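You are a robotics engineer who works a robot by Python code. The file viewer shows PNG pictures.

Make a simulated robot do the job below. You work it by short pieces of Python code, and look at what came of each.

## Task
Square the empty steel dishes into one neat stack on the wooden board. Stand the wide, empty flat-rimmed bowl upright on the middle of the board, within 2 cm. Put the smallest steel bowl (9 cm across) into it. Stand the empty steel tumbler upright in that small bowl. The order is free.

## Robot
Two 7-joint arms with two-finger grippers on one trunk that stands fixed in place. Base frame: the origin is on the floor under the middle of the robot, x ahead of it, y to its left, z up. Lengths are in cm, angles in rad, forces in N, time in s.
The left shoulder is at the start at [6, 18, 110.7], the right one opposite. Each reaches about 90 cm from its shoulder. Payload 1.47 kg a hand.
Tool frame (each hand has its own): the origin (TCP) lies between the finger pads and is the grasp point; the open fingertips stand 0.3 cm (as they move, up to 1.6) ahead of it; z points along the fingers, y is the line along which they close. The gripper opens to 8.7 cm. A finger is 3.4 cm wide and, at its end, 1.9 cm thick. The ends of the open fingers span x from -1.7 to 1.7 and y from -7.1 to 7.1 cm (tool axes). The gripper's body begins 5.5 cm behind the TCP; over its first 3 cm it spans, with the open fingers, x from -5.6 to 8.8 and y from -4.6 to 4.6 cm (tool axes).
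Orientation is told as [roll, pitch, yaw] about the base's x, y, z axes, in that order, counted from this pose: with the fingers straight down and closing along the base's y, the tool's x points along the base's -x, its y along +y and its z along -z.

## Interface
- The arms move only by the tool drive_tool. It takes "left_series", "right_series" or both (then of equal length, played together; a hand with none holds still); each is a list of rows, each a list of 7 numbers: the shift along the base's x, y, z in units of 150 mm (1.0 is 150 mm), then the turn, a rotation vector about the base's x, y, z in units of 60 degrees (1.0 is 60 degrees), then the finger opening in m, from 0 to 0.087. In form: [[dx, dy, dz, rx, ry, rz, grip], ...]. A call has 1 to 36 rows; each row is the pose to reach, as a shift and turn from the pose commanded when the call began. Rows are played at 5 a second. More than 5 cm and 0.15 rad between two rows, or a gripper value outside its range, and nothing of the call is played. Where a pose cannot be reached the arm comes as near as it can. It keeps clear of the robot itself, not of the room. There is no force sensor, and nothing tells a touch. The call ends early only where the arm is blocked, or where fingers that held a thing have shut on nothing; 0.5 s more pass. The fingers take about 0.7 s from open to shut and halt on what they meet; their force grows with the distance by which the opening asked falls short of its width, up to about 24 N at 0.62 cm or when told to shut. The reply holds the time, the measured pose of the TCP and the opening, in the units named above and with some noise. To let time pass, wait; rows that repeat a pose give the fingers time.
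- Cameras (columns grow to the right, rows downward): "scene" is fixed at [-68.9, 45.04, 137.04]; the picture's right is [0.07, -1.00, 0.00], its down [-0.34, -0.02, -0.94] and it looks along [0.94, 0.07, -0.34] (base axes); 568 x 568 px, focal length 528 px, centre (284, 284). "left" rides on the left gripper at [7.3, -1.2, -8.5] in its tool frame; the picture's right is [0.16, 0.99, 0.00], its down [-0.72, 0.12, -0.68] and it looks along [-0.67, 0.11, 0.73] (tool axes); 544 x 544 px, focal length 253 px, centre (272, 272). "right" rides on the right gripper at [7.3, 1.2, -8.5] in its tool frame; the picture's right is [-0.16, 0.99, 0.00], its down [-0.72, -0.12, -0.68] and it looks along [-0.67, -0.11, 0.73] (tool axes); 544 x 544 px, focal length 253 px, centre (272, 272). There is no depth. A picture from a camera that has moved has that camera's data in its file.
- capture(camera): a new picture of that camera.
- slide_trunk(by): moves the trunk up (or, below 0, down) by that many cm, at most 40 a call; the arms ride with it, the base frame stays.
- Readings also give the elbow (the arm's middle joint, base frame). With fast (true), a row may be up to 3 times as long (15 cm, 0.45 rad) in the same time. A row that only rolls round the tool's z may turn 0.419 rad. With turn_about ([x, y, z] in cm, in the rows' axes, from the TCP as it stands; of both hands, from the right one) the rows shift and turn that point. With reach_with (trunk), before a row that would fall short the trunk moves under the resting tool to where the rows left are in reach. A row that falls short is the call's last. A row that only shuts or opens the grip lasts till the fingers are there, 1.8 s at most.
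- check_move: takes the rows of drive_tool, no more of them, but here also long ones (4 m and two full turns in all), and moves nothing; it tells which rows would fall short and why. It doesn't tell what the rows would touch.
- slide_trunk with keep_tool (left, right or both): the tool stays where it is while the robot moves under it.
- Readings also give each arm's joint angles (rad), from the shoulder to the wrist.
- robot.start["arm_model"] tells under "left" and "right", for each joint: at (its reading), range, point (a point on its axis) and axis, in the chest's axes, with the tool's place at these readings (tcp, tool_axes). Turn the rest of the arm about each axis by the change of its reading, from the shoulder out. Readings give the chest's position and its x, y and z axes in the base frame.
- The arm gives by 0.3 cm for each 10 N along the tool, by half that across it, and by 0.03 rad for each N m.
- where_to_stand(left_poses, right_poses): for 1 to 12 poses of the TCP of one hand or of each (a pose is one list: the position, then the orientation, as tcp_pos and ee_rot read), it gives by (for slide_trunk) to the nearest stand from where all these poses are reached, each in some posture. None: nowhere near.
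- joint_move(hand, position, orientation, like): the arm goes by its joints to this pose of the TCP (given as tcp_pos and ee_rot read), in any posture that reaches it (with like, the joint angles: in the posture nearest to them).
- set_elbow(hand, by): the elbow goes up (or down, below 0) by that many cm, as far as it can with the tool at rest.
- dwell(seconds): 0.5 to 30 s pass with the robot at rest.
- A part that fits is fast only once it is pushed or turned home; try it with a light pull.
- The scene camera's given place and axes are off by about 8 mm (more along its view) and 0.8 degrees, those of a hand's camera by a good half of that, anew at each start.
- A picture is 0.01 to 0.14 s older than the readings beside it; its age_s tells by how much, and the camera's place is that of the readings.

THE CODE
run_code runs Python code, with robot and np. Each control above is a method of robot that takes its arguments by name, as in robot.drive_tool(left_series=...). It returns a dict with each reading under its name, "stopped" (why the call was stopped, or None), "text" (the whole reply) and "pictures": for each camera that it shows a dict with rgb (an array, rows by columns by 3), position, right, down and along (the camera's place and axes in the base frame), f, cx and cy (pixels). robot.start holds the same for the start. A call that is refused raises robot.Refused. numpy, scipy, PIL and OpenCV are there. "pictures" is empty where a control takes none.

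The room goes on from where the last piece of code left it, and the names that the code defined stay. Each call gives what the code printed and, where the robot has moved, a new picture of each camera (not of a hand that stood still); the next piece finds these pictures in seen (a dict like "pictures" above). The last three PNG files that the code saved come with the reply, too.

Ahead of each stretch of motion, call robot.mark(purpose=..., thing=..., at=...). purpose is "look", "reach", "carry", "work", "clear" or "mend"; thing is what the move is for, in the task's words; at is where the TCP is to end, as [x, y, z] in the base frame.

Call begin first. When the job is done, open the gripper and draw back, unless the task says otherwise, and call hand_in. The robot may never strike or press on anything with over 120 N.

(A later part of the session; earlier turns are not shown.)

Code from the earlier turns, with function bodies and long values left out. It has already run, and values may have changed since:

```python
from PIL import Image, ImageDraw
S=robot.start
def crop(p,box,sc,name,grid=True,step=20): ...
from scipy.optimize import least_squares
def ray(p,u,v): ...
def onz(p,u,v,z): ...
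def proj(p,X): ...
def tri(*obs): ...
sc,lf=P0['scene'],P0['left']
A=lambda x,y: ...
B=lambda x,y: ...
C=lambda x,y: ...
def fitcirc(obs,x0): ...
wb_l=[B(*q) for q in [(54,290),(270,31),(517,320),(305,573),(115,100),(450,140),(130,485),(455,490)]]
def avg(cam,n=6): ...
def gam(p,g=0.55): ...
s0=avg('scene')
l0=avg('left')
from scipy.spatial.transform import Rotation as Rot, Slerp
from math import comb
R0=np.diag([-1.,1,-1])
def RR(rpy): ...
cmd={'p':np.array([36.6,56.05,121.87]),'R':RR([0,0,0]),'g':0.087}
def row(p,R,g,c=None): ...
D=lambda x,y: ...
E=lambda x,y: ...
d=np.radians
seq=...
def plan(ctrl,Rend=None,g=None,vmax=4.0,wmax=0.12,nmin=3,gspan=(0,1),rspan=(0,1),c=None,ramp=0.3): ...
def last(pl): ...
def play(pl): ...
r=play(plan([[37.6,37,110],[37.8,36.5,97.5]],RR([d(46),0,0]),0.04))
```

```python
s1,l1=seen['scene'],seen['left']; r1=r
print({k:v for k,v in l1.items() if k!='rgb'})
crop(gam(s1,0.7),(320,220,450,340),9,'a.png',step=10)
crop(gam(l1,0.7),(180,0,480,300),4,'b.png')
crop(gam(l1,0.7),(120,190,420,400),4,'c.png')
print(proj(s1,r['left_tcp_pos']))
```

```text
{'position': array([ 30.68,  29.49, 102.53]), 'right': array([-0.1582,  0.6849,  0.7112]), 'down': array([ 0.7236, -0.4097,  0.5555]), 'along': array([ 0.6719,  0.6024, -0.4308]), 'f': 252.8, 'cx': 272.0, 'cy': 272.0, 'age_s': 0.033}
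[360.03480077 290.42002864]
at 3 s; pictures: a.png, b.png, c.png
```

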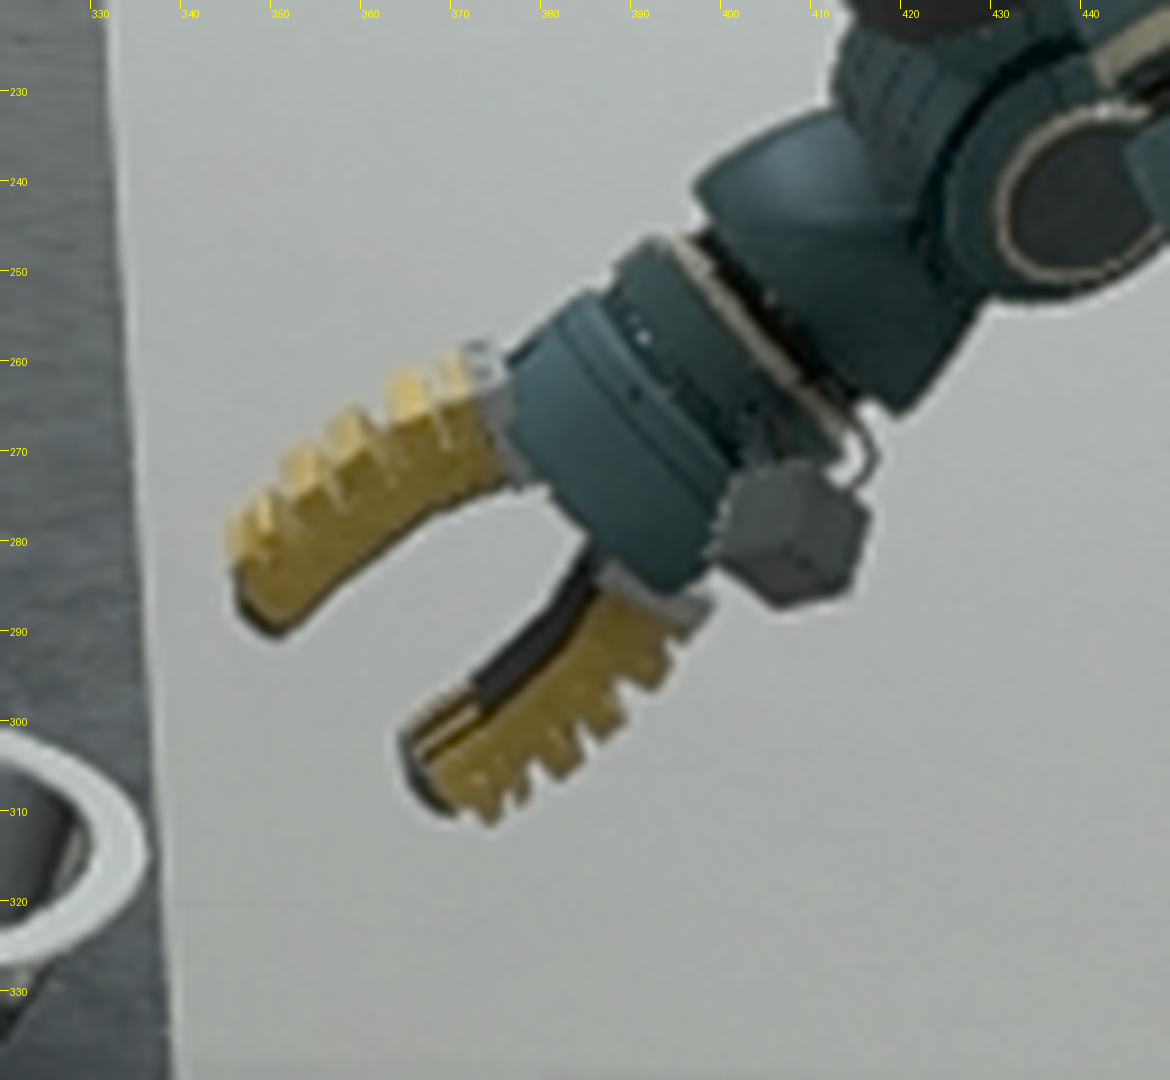

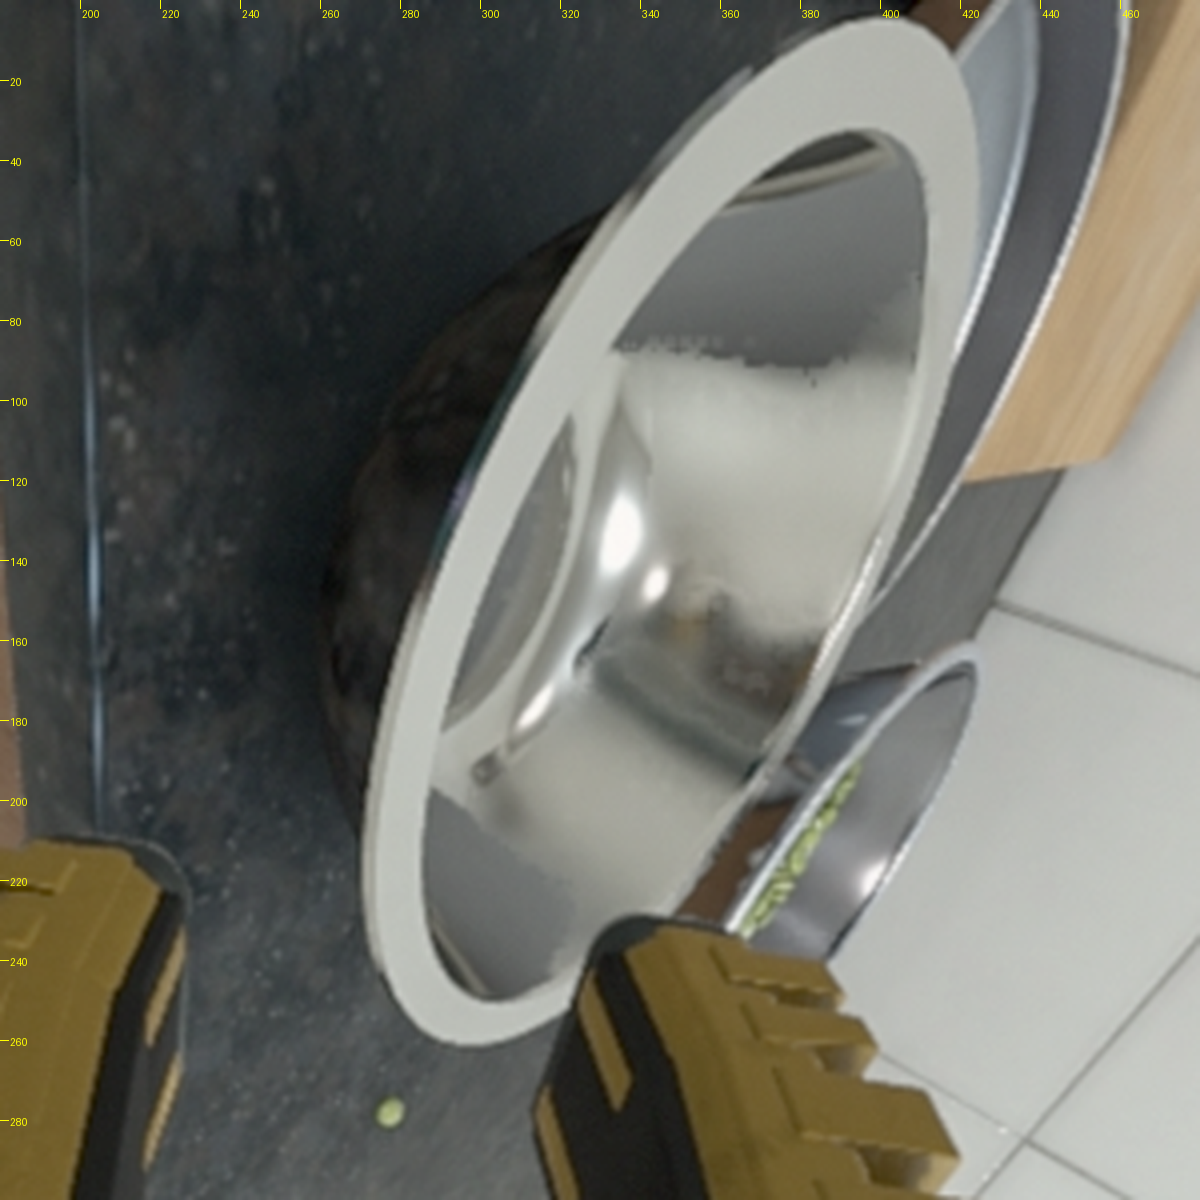

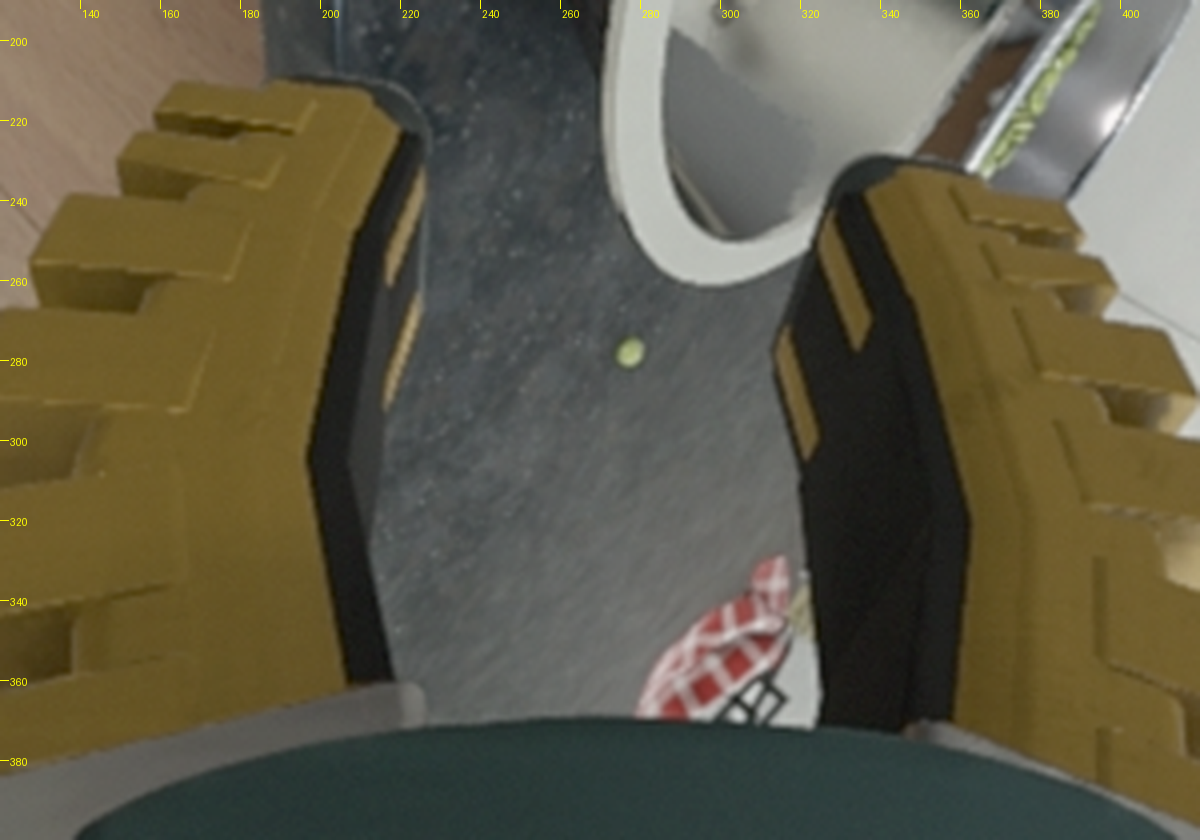

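```python
def corr(p,e):
    # e: shift (cm) and turn (deg) in the camera's own axes
    M=np.stack([p['right'],p['down'],p['along']],1); U,_,Vt=np.linalg.svd(M); M=U@Vt
    q=dict(p); q['position']=np.array(p['position'])+M@e[:3]
    M2=M@Rot.from_rotvec(np.radians(e[3:6])).as_matrix()
    q['right'],q['down'],q['along']=M2.T; return q
TH=np.linspace(0,2*np.pi,361)
def circ(c,tilt=(0,0)):
    X=np.stack([c[3]*np.cos(TH),c[3]*np.sin(TH),0*TH],-1)
    return Rot.from_rotvec([np.radians(tilt[0]),np.radians(tilt[1]),0]).apply(X)+np.array(c[:3])
def cdist(p,c,pts,tilt=(0,0)):
    U=proj(p,circ(c,tilt)); a=U[:-1]; b=U[1:]-a; out=[]
    for q in pts:
        w=np.array(q)-a; t=np.clip((w*b).sum(1)/(b*b).sum(1),0,1); dd=np.linalg.norm(w-t[:,None]*b,axis=1); i=dd.argmin()
        out.append(dd[i]*np.sign(b[i,0]*w[i,1]-b[i,1]*w[i,0]))
    return np.array(out)
def ldist(p,X0,X1,pts):
    o=np.array(p['position']); n=np.cross(np.array(X0)-o,np.array(X1)-o); n/=np.linalg.norm(n)
    a,b,c=n@p['right'],n@p['down'],n@p['along']
    return np.array([(a*(u-p['cx'])+b*(v-p['cy'])+c*p['f'])/np.hypot(a,b) for u,v in pts])
F=lambda x,y:(180+x/4,y/4)
G=lambda x,y:(235+x/10,285+y/10)
wb_s=[G(*q) for q in [(119,295),(1017,295),(570,117),(570,474),(300,152),(850,160),(300,441),(850,436)]]
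wb_l1=[F(*q) for q in [(885,17),(979,200),(475,1046),(372,870),(545,335),(425,600),(700,130),(905,520),(760,790)]]
wi_l1=[F(*q) for q in [(860,129),(928,240),(495,1001),(422,870),(615,345),(480,590)]]
wi_l=[B(*q) for q in [(85,290),(275,81),(489,310),(305,548)]]
wi_s=[G(*q) for q in [(183,290),(952,290)]]
names=dict(es=np.zeros(6),el=np.zeros(6),wb=[37.8,51.4,91.8,9.9],wi=[8.5],zc=[85.],zb=[87.2],bd=[19.2,91,0.,36,25],edge=[40.5,0.],bean=[52,50,85.4],wbean=[37,70,85.5],tip=[0.3,1.4])
def pack(n): return np.concatenate([np.array(v,float) for v in n.values()])
def unpack(x,n):
    o={};i=0
    for k,v in n.items(): o[k]=x[i:i+len(v)]; i+=len(v)
    return o
def corners(v,z=None):
    x,y,a,L,W=v['bd']; a=np.radians(a); ex=np.array([np.cos(a),np.sin(a),0]); ey=np.array([-np.sin(a),np.cos(a),0]); c=np.array([x,y,v['zb'][0] if z is None else z])
    return c-ex*L/2-ey*W/2,c+ex*L/2-ey*W/2,c+ex*L/2+ey*W/2,c-ex*L/2+ey*W/2
def base_res(v):
    s=corr(sc,v['es']); a=corr(lf,v['el']); b=corr(l1,v['el']); R={}
    R['ps']=v['es']/np.array([.5,.5,.9,.5,.5,.5]); R['pl']=v['el']/np.array([.3,.3,.45,.3,.3,.3])
    wi=list(v['wb'][:3])+[v['wi'][0]]
    R['wb_s']=cdist(s,v['wb'],wb_s)/.5; R['wb_a']=cdist(a,v['wb'],wb_l)/1; R['wb_b']=cdist(b,v['wb'],wb_l1)/1
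    R['wi']=np.r_[cdist(s,wi,wi_s)/.5,cdist(a,wi,wi_l),cdist(b,wi,wi_l1)]
    c0,c1,c2,c3=corners(v); d0,d1,d2,d3=corners(v,v['zc'][0])
    R['b_s']=np.r_[ldist(s,c1,c2,[D(450,87),D(1140,99)]),ldist(s,c2,c3,[D(400,110),D(30,435)]),ldist(s,c3,c0,[D(10,729),D(720,750)]),ldist(s,c0,c1,[D(775,715),D(1080,255)]),ldist(s,d0,d1,[D(790,780),D(1100,305)]),ldist(s,d3,d0,[D(100,805),D(720,826)])]/.7
    R['b_a']=np.r_[ldist(a,c1,c2,[B(880,416),B(1200,481)]),ldist(a,c0,c1,[B(1060,5),B(880,385)])/2]
    R['b_b']=np.r_[ldist(b,c1,c2,[F(970,484),F(1095,460)]),ldist(b,c2,c3,[F(1115,440),F(1198,285)])]
    e0=[0,v['edge'][0],v['zc'][0]]; e1=[100,v['edge'][0]+v['edge'][1],v['zc'][0]]
    R['edge']=np.r_[ldist(s,e0,e1,[A(1020,10),A(1090,1070)])/.7,ldist(a,e0,e1,[B(54,10),B(141,860)]),ldist(b,e0,e1,[F(80,100),F(97,700)])/2]
    R['bean']=np.r_[proj(a,v['bean'])-B(311,677),proj(b,v['bean'])-F(390,1112),(v['bean'][2]-v['zc'][0]-.4)/.15]
    R['wbean']=np.r_[proj(a,v['wbean'])-B(662,383),(proj(s,v['wbean'])-E(546,100))/.6,(v['wbean'][2]-v['zc'][0]-.45)/.2]
    t0=np.array(S['left_tcp_pos'])+[0,0,-v['tip'][0]]
    t1=np.array(r1['left_tcp_pos'])+RR(r1['left_ee_rot']).apply([0,0,-v['tip'][1]])
    R['tips']=np.r_[(proj(s,t0)-[267.9,180.3])/[.5,1],(proj(s,t1)-[358.2,296.6])/1.,(v['tip']-[0.3,1.45])/.25]
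    return R
def solve(resf,n,show=True):
    so=least_squares(lambda x:np.concatenate(list(resf(unpack(x,n)).values())),pack(n),loss='soft_l1',f_scale=1.5)
    v=unpack(so.x,n); sd=unpack(np.sqrt(np.diag(np.linalg.pinv(so.jac.T@so.jac))),n)
    for k in v: print(k,v[k].round(2),'+-',sd[k].round(2))
    if show:
        for k,q in resf(v).items(): print('  ',k,q.round(1))
    return v
V=solve(base_res,names)
```

```text
es [-0.02 -0.57 -0.11  0.02 -0.22  0.19] +- [0.39 0.44 0.62 0.22 0.21 0.17]
el [-0.36 -0.23  0.32 -0.24  0.02 -0.05] +- [0.16 0.25 0.31 0.18 0.18 0.17]
wb [37.95 51.37 92.33  9.79] +- [0.34 0.12 0.12 0.06]
wi [8.52] +- [0.06]
zc [85.8] +- [0.13]
zb [87.89] +- [0.14]
bd [1.920e+01 9.148e+01 9.000e-02 3.554e+01 2.486e+01] +- [0.4  0.27 0.36 0.34 0.26]
edge [40.6   0.33] +- [0.2 0.4]
bean [57.99 53.47 86.21] +- [0.41 0.21 0.16]
wbean [37.48 69.66 86.4 ] +- [0.39 0.16 0.19]
tip [0.37 1.27] +- [0.2  0.21]
   ps [-0.  -1.1 -0.1  0.  -0.4  0.4]
   pl [-1.2 -0.8  0.7 -0.8  0.1 -0.2]
   wb_s [0.4 0.2 0.7 0.6 0.6 0.  1.  0.7]
   wb_a [-0.3  0.3 -0.1  0.3 -0.2 -1.8  0.1 -3.1]
   wb_b [-0.4  0.5  0.7 -0.   0.6  0.5 -0.8  1.2 -0.2]
   wi [-0.8 -1.1 -0.   0.7  1.  -0.1  1.1 -1.6  0.1 -0.5 -1.2  0.5]
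   b_s [-0.1  1.2 -0.1  0.3  0.8 -0.6 -0.   0.2 -0.3  1.1  0.3 -0.5]
   b_a [-1.1  0.7  0.1 -2.5]
   b_b [ 0.3 -0.5 -0.1 -1.3]
   edge [-0.   0.1 -0.5  0.1  0.3  0.1]
   bean [ 0.   0.  -0.1 -0.   0.1]
   wbean [-0.5  0.1 -0.4  0.4  0.7]
   tips [ 0.3 -0.2 -0.6  0.2  0.3 -0.7]
at 3 s; pictures: none, as the robot has not moved
```

```python
robot.mark(purpose='reach',thing='wide flat-rimmed bowl',at=[37.9,43.05,91.6])
r=play(plan([[37.9,43.05,91.6]],vmax=2.2))
```

```text
6 rows; stopped: None
time: 4.2
left_tcp_pos: [37.8, 42.94, 91.37]
left_ee_rot: [0.802, 0.001, 0.001]
left_width: 4.22
left_joint angles: [0.48, 0.531, 0.117, 2.339, -1.827, 1.122, 1.264]
left_elbow: [25.63, 37.21, 135.36]
left joints allow a turn about the tool's z of: [4.363, -1.745]
trunk travel left (down, up): [-10.7, 12.3]
chest position: [3.0, 0.07, 110.86]
at 4 s; pictures: scene, left
```

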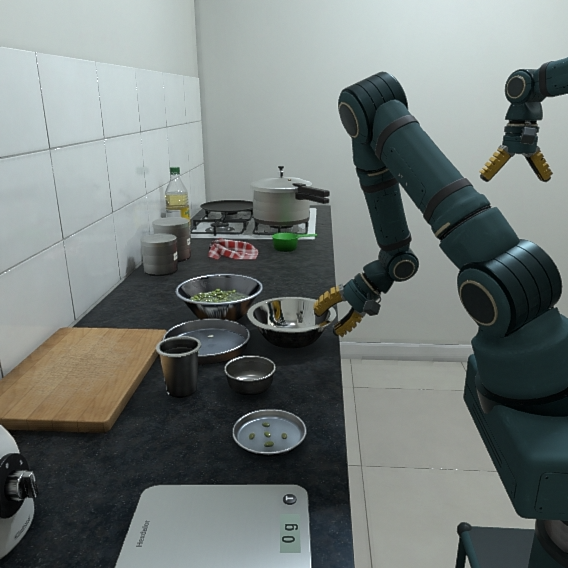

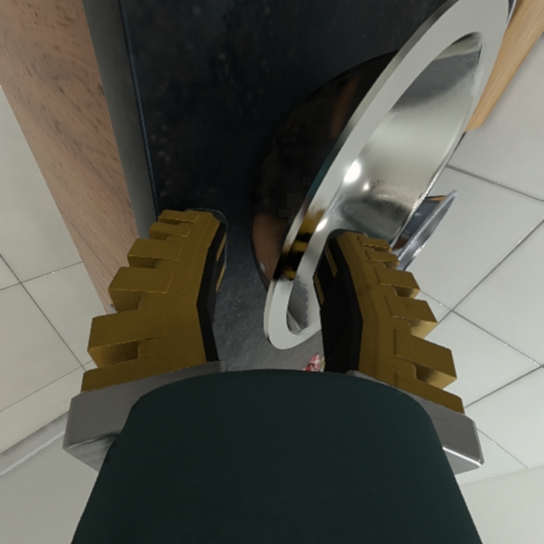

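```python
s2,l2=seen['scene'],seen['left']; r2=r
print({k:v for k,v in l2.items() if k!='rgb'})
def over(p,box,k,name,curves=(),pts=(),g=0.7,step=20):
    im=crop(gam(p,g),box,k,name,step=step); dr=ImageDraw.Draw(im)
    for c in curves:
        U=(proj(p,c)-box[:2])*k
        for u in U[::4]: dr.ellipse([u[0]-1,u[1]-1,u[0]+1,u[1]+1],fill=(255,0,0))
    for X in pts:
        u=(proj(p,X)-box[:2])*k; dr.ellipse([u[0]-4,u[1]-4,u[0]+4,u[1]+4],outline=(0,255,255))
    im.save(name)
def toolpts(r,L): return [np.array(r['left_tcp_pos'])+RR(r['left_ee_rot']).apply(R0@np.array(q,float)) for q in L]
wi=list(V['wb'][:3])+[V['wi'][0]]
tp=toolpts(r,[[0,0,0]]+[[x,y,z] for x in(-1.5,1.5) for y in (-2.11,2.11) for z in (-1,1.3)])
over(corr(l2,V['el']),(170,0,544,374),3,'a.png',[circ(V['wb']),circ(wi)],tp)
over(corr(s2,V['es']),(280,260,400,360),9,'b.png',[circ(V['wb']),circ(wi)],tp,step=10)
```

```text
{'position': array([30.69, 36.13, 96.48]), 'right': array([-0.1578,  0.6869,  0.7094]), 'down': array([ 0.7242, -0.4079,  0.5559]), 'along': array([ 0.6712,  0.6015, -0.4331]), 'f': 252.8, 'cx': 272.0, 'cy': 272.0, 'age_s': 0.049}
at 4 s; pictures: a.png, b.png
```

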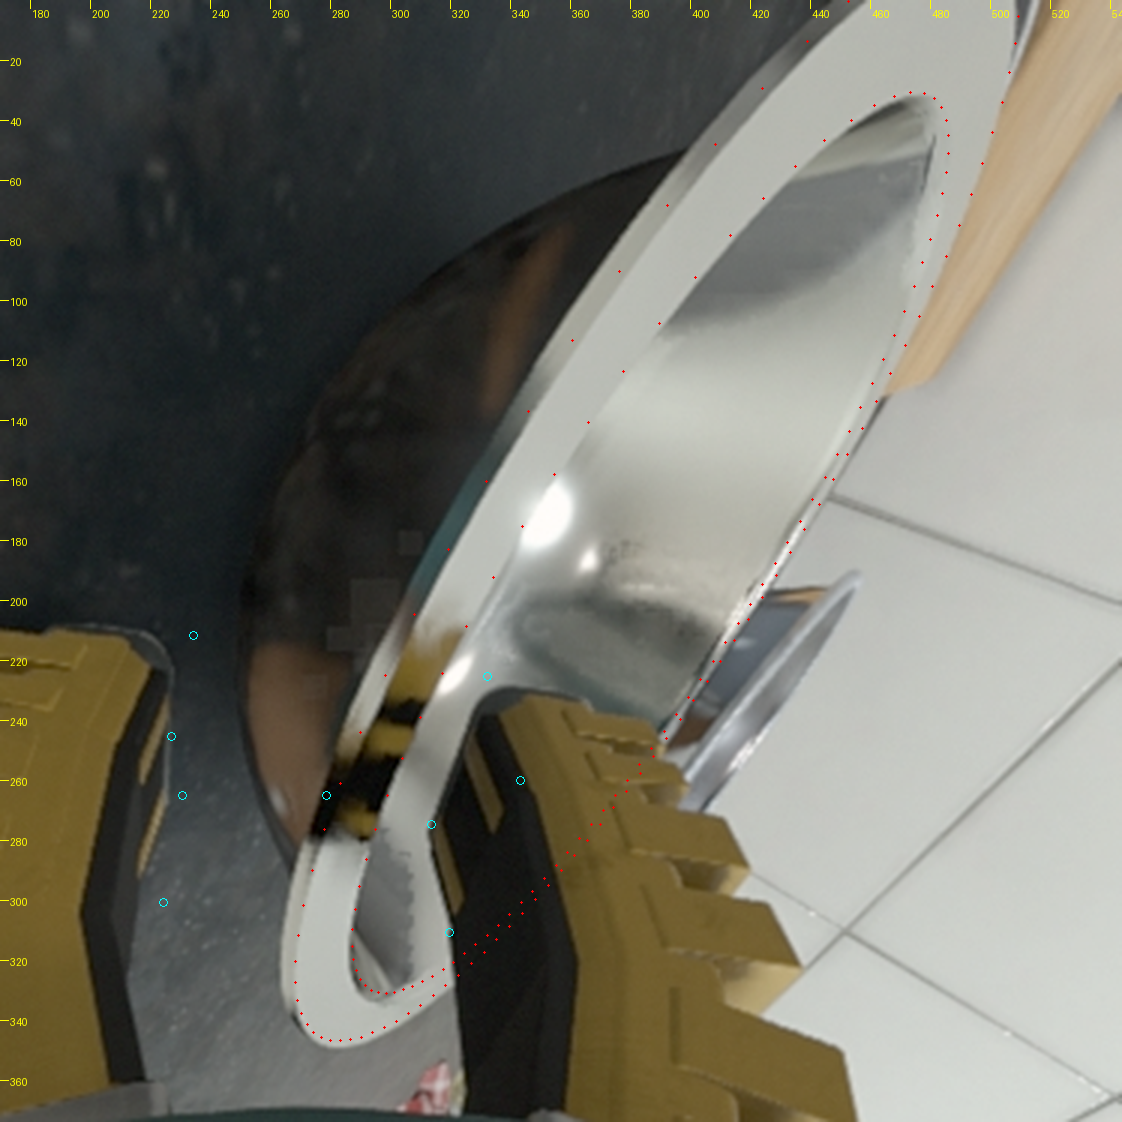

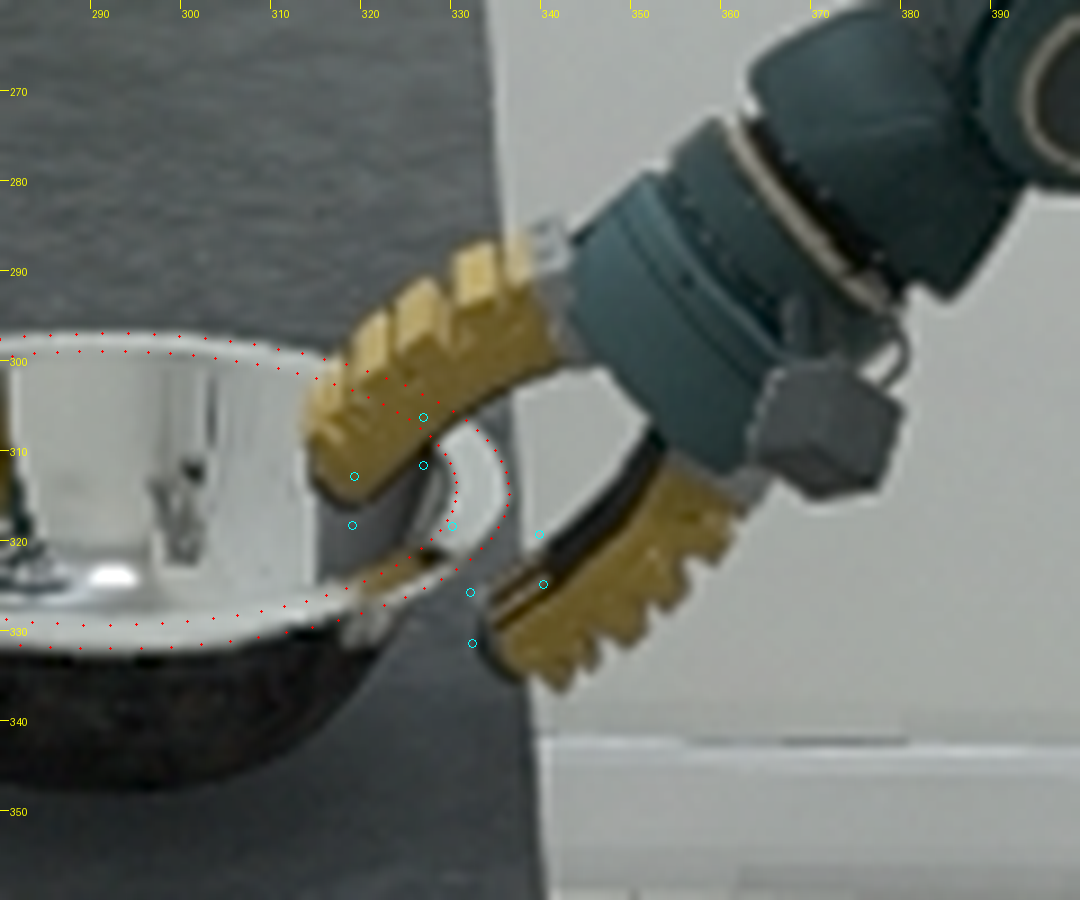

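```python
def grip(*gs):
    return play([(cmd['p'],cmd['R'],g) for g in gs])
robot.mark(purpose='reach',thing='wide flat-rimmed bowl',at=[37.9,43.05,91.6])
r=grip(0.0)
print(r['pictures'].keys())
```

```text
1 rows; stopped: None
time: 5.4
left_tcp_pos: [37.81, 42.95, 91.33]
left_ee_rot: [0.797, 0.0, 0.0]
left_width: 0.0
left_joint angles: [0.482, 0.531, 0.117, 2.339, -1.827, 1.117, 1.262]
left_elbow: [25.51, 37.19, 135.48]
left joints allow a turn about the tool's z of: [4.363, -1.745]
trunk travel left (down, up): [-10.7, 12.3]
chest position: [3.01, 0.08, 110.86]
dict_keys([])
at 5 s; pictures: scene, left
```

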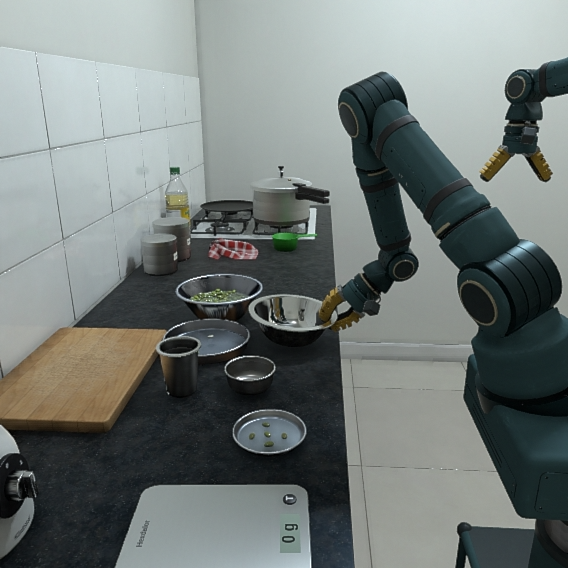

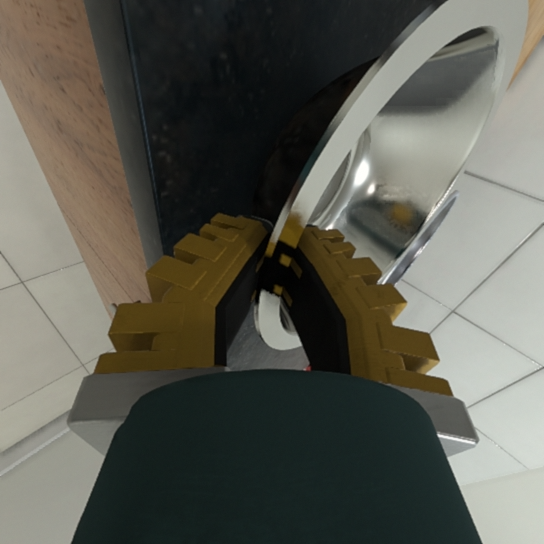

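```python
s3,l3=seen['scene'],seen['left']; r3=r
tp=toolpts(r,[[0,0,0],[0,0,1.5]])
over(corr(l3,V['el']),(170,0,544,374),3,'a.png',[circ(V['wb']),circ(wi)],tp)
over(corr(s3,V['es']),(235,265,385,360),8,'b.png',[circ(V['wb']),circ(wi)],tp,step=10)
crop(gam(l3,0.55),(190,190,380,380),6,'c.png')
```

```text
at 5 s; pictures: a.png, b.png, c.png
```

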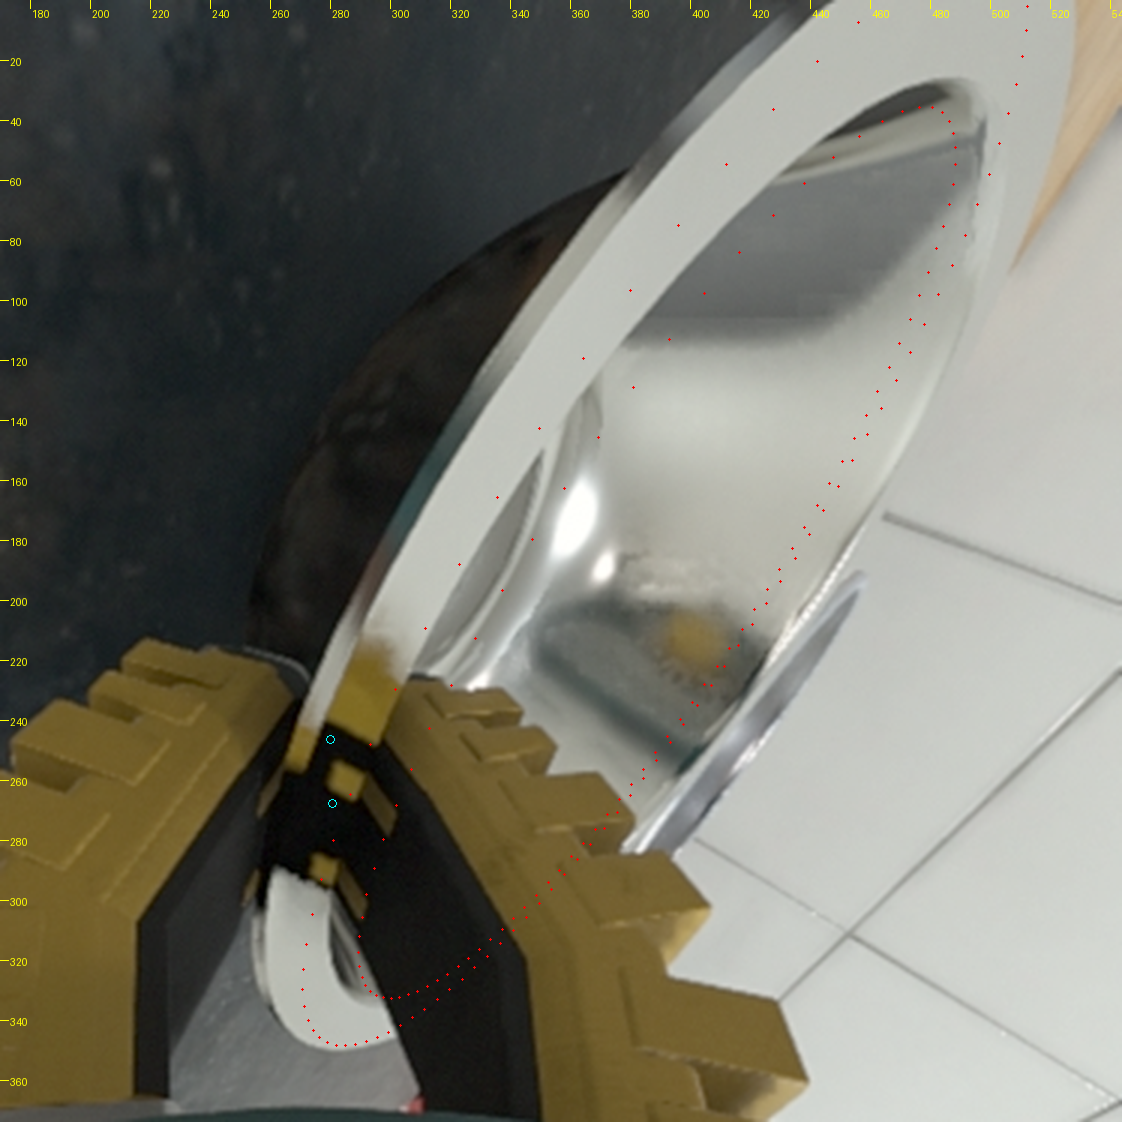

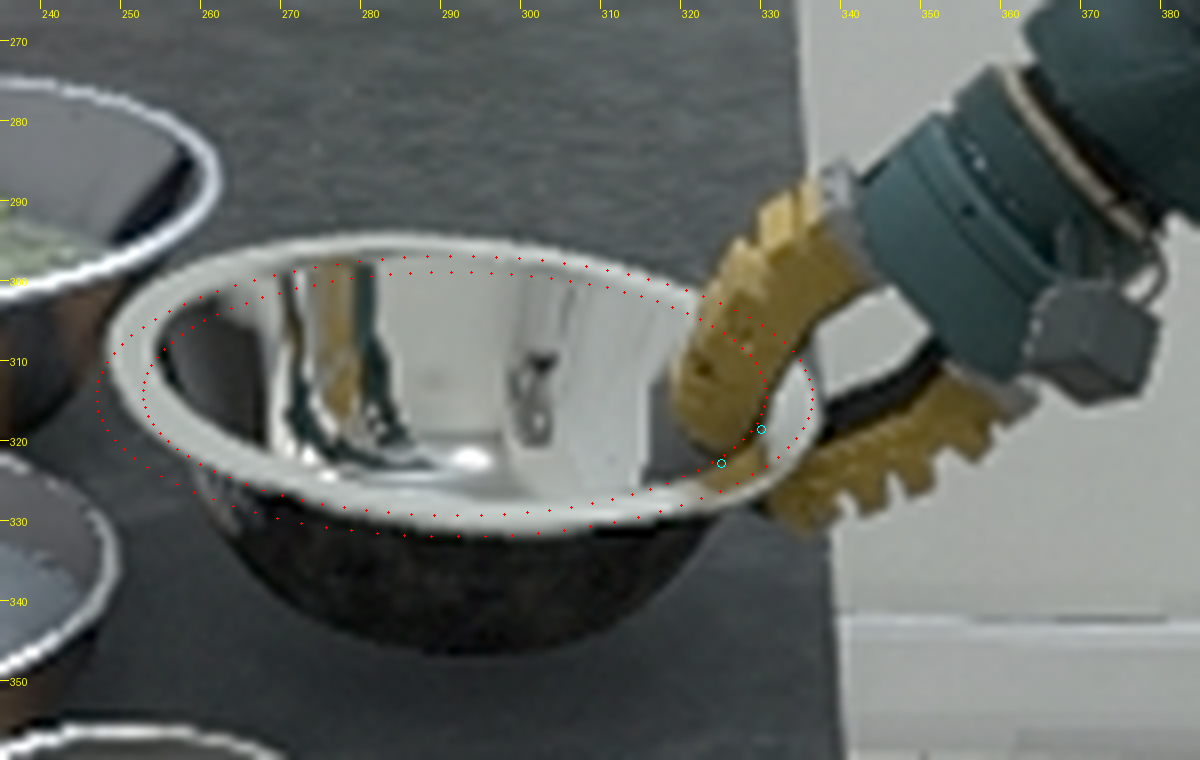

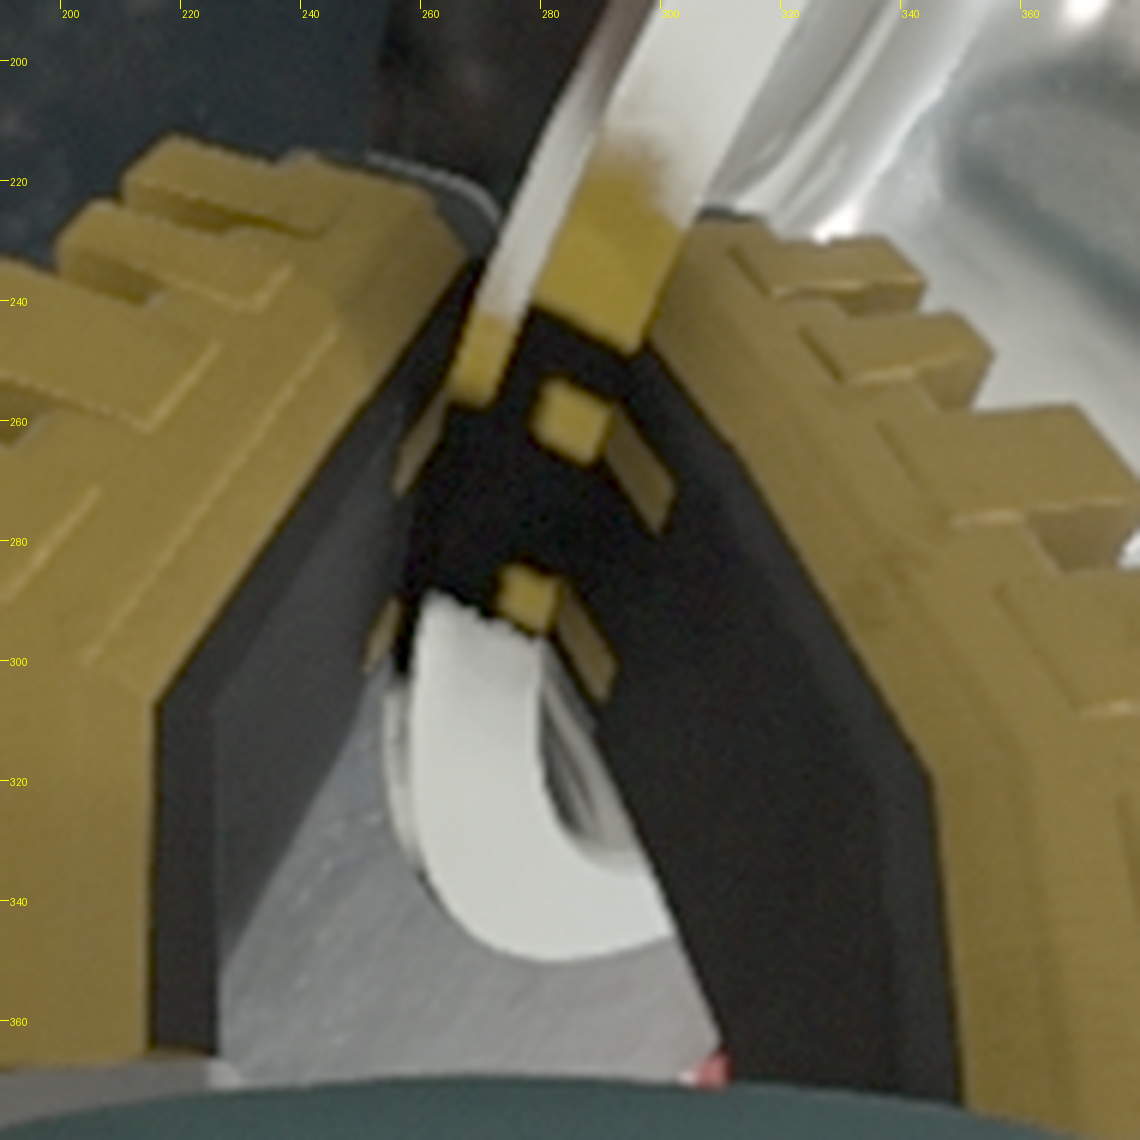

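```python
robot.mark(purpose='carry',thing='wide flat-rimmed bowl',at=[37.2,44.5,100])
r=play(plan([[37.9,43.05,97],[37.2,44.5,100]],RR([d(43),0,0]),vmax=2.2))
```

```text
6 rows; stopped: None
time: 7.1
left_tcp_pos: [37.11, 44.51, 99.83]
left_ee_rot: [0.754, -0.002, -0.001]
left_width: 0.0
left_joint angles: [0.482, 0.25, 0.14, 2.351, -1.621, 1.025, 0.955]
left_elbow: [17.58, 34.79, 141.13]
left joints allow a turn about the tool's z of: [3.84, -1.92]
trunk travel left (down, up): [-10.7, 12.3]
chest position: [3.01, 0.08, 110.86]
at 7 s; pictures: scene, left
```

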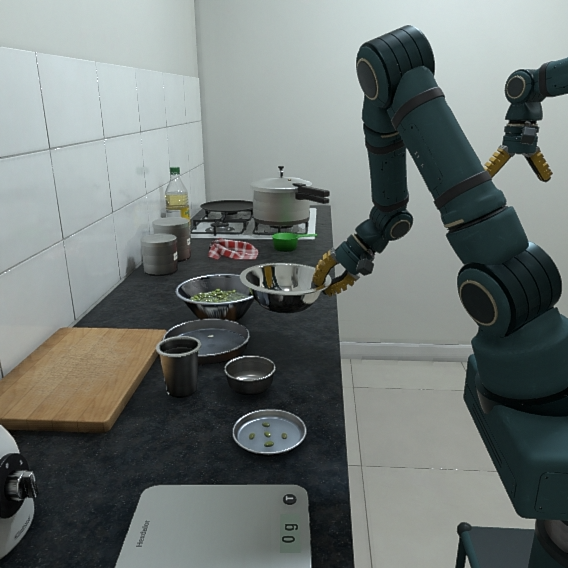

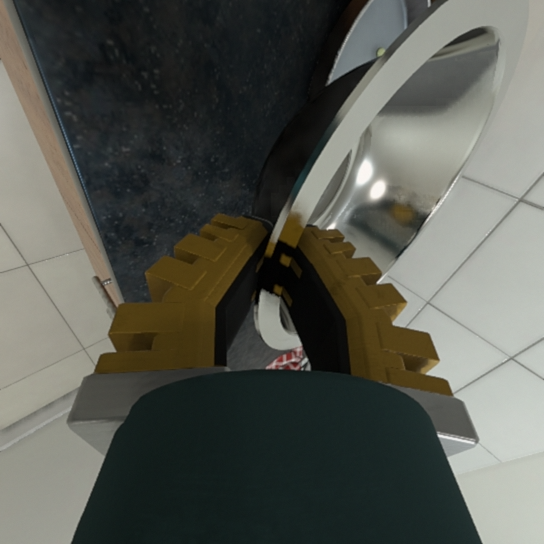

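```python
s4,l4=seen['scene'],seen['left']; r4=r
crop(gam(s4,0.7),(230,240,350,320),10,'a.png',step=10)
crop(gam(l4,1.0),(230,0,544,374),3,'b.png')
```

```text
at 7 s; pictures: a.png, b.png
```

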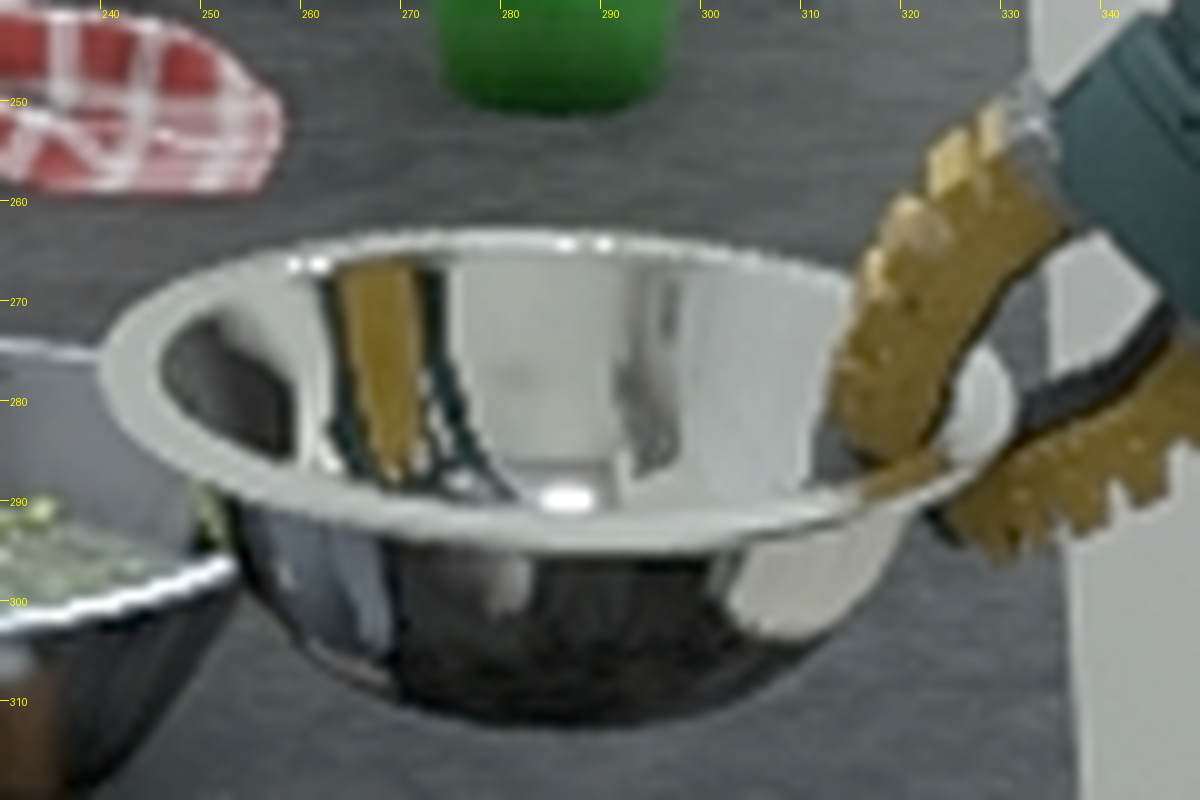

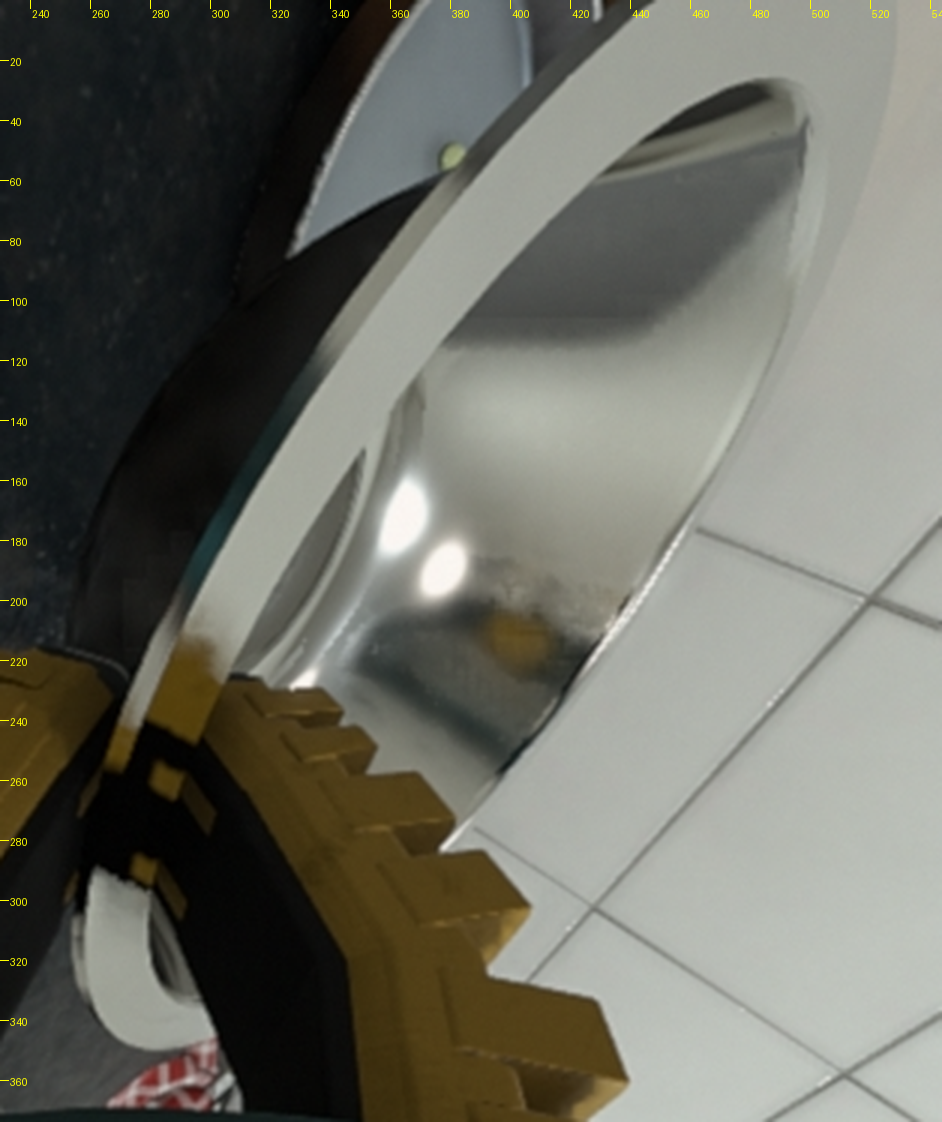

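```python
H=lambda x,y:(230+x/10,240+y/10); I=lambda x,y:(230+x/3,y/3)
o_s=[H(*q) for q in [(100,372),(1017,402),(520,228),(600,552),(250,258),(800,258),(250,498),(820,525)]]
o_l=[I(*q) for q in [(655,2),(470,185),(335,365),(200,600),(87,930),(165,1050),(470,825),(700,525),(830,265),(895,60)]]
i_l=[I(*q) for q in [(770,78),(600,172),(448,340),(150,920),(185,1001)]]
def fitheld(sp,lp,o_s,o_l,i_l,Ro,Ri,x0):
    s=corr(sp,V['es']); l=corr(lp,V['el'])
    def f(x):
        return np.r_[cdist(s,list(x[:3])+[Ro],o_s,x[3:5])/.6,cdist(l,list(x[:3]+x[5:8])+[Ro],o_l,x[3:5])/2,cdist(l,list(x[:3]+x[5:8])+[Ri],i_l,x[3:5])/2,x[5:8]/.2]
    so=least_squares(f,np.r_[x0,0,0,0,0,0]); print(so.x.round(2),so.fun.round(1)); return so.x
x=fitheld(s4,l4,o_s,o_l,i_l,V['wb'][3],V['wi'][0],[37.2,53,101])
off=x[:3]-cmd['p']; print(off, Rot.from_rotvec([-d(x[3]),-d(x[4]),0]).apply(off))
s=corr(s0,V['es'])
tu_s=[E(*q) for q in [(53,210),(461,172),(290,98),(225,288),(120,137),(400,118),(100,268),(400,243)]]
sb_s=[E(*q) for q in [(668,398),(1134,380),(905,273),(890,507),(740,310),(1060,300),(730,475),(1070,465)]]
for z in (94,94.5,95,95.5,96):
    so=least_squares(lambda x:cdist(s,[x[0],x[1],z,x[2]],tu_s),[15,70,4]); print('tumb',z,so.x.round(2),np.abs(so.fun).max().round(2))
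for z in (89,89.5,90,90.5):
    so=least_squares(lambda x:cdist(s,[x[0],x[1],z,x[2]],sb_s),[17,57,4]); print('small',z,so.x.round(2),np.abs(so.fun).max().round(2))
print('tumb foot',onz(s,*E(270,655),85.8).round(2),onz(s,*E(147,590),86.2).round(2),onz(s,*E(418,570),86.2).round(2),'small foot',onz(s,*E(900,630),85.8).round(2))
```

```text
[ 3.7010e+01  5.2580e+01  1.0093e+02  2.3300e+00 -8.3000e-01  0.0000e+00
 -6.0000e-02  5.0000e-02] [-0.5 -0.6  0.   0.7  0.2  0.4  0.4 -0.5 -1.  -0.1  0.1 -0.2  0.2 -0.1
 -0.3  0.8 -0.2 -0.1  0.5  0.6  0.   0.7  0.   0.  -0.3  0.2]
[-0.18850096  8.07572167  0.92552091] [-0.17745612  8.10671412  0.59924757]
tumb 94 [17.22 71.03  4.14] 0.5
tumb 94.5 [16.23 70.73  4.1 ] 0.5
tumb 95 [15.25 70.43  4.05] 0.5
tumb 95.5 [14.26 70.13  4.  ] 0.5
tumb 96 [13.27 69.83  3.95] 0.5
small 89 [18.99 58.12  4.92] 0.27
small 89.5 [18.09 57.98  4.87] 0.27
small 90 [17.18 57.85  4.82] 0.27
small 90.5 [16.28 57.71  4.77] 0.27
tumb foot [12.83 70.2  85.8 ] [14.46 73.17 86.2 ] [15.6  67.79 86.2 ] small foot [14.6  57.64 85.8 ]
at 7 s; pictures: none, as the robot has not moved
```

```python
robot.mark(purpose='carry',thing='wide flat-rimmed bowl',at=[19.4,83.4,93.8])
pl=plan([[35,55,106],[20.4,83.4,108],[19.4,83.4,96.2]],RR([d(40.8),d(0.8),0]),vmax=3.6)
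for q in pl: print(q[0].round(1))
r=play(pl)
```

```text
[ 37.1  45.1 100.3]
[ 36.7  46.3 100.9]
[ 36.2  48.1 101.7]
[ 35.4  50.5 102.5]
[ 34.3  53.4 103.2]
[ 33.   56.5 103.9]
[ 31.7  59.6 104.4]
[ 30.3  62.8 104.7]
[ 28.8  65.9 104.8]
[ 27.3  68.9 104.7]
[ 25.8  72.  104.5]
[ 24.3  75.  103.9]
[ 22.8  77.9 103. ]
[ 21.3  80.5 101.6]
[20.3 82.2 99.9]
[19.7 83.1 98.2]
[19.5 83.4 96.9]
[19.4 83.4 96.2]
18 rows; stopped: None
time: 11.6
left_tcp_pos: [19.46, 83.31, 96.02]
left_ee_rot: [0.715, 0.015, 0.003]
left_width: 0.0
left_joint angles: [1.148, 0.485, -0.209, 1.587, -1.309, 0.178, -0.072]
left_elbow: [13.59, 46.05, 133.11]
left joints allow a turn about the tool's z of: [2.967, -5.411]
trunk travel left (down, up): [-10.7, 12.3]
chest position: [3.08, 0.11, 110.64]
at 12 s; pictures: scene, left
```

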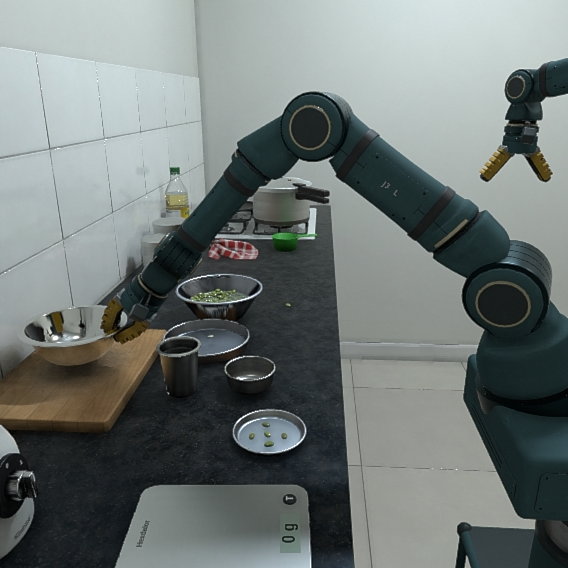

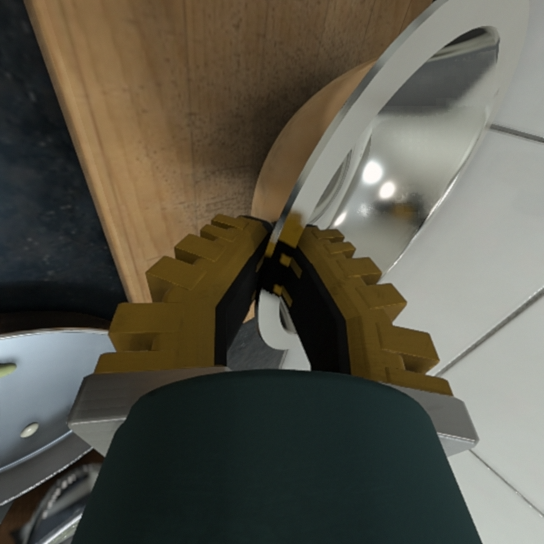

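```python
s5,l5=seen['scene'],seen['left']; r5=r
def seg(a,b,n=200): return np.linspace(a,b,n)
def boardlines(v):
    c=corners(v); return [seg(c[i],c[(i+1)%4]) for i in range(4)]
cb=cmd['p']+[-0.18,8.1,0.6]
over(corr(s5,V['es']),(0,270,210,440),6,'a.png',[circ(list(cb)+[9.79])]+boardlines(V),[list(V['bd'][:2])+[V['zb'][0]]],g=0.9,step=10)
l=corr(l5,V['el'])
c=corners(V)
over(l,(0,0,544,544),2,'b.png',[circ(list(cb)+[9.79]),seg(c[0]*.7+c[1]*.3,c[1]),seg(c[1],c[2]),seg(c[2],c[3]*.7+c[2]*.3)],[V['wbean']],g=0.9)
crop(gam(s5,0.9),(10,290,150,380),9,'c.png',step=10)
```

```text
at 12 s; pictures: a.png, b.png, c.png
```

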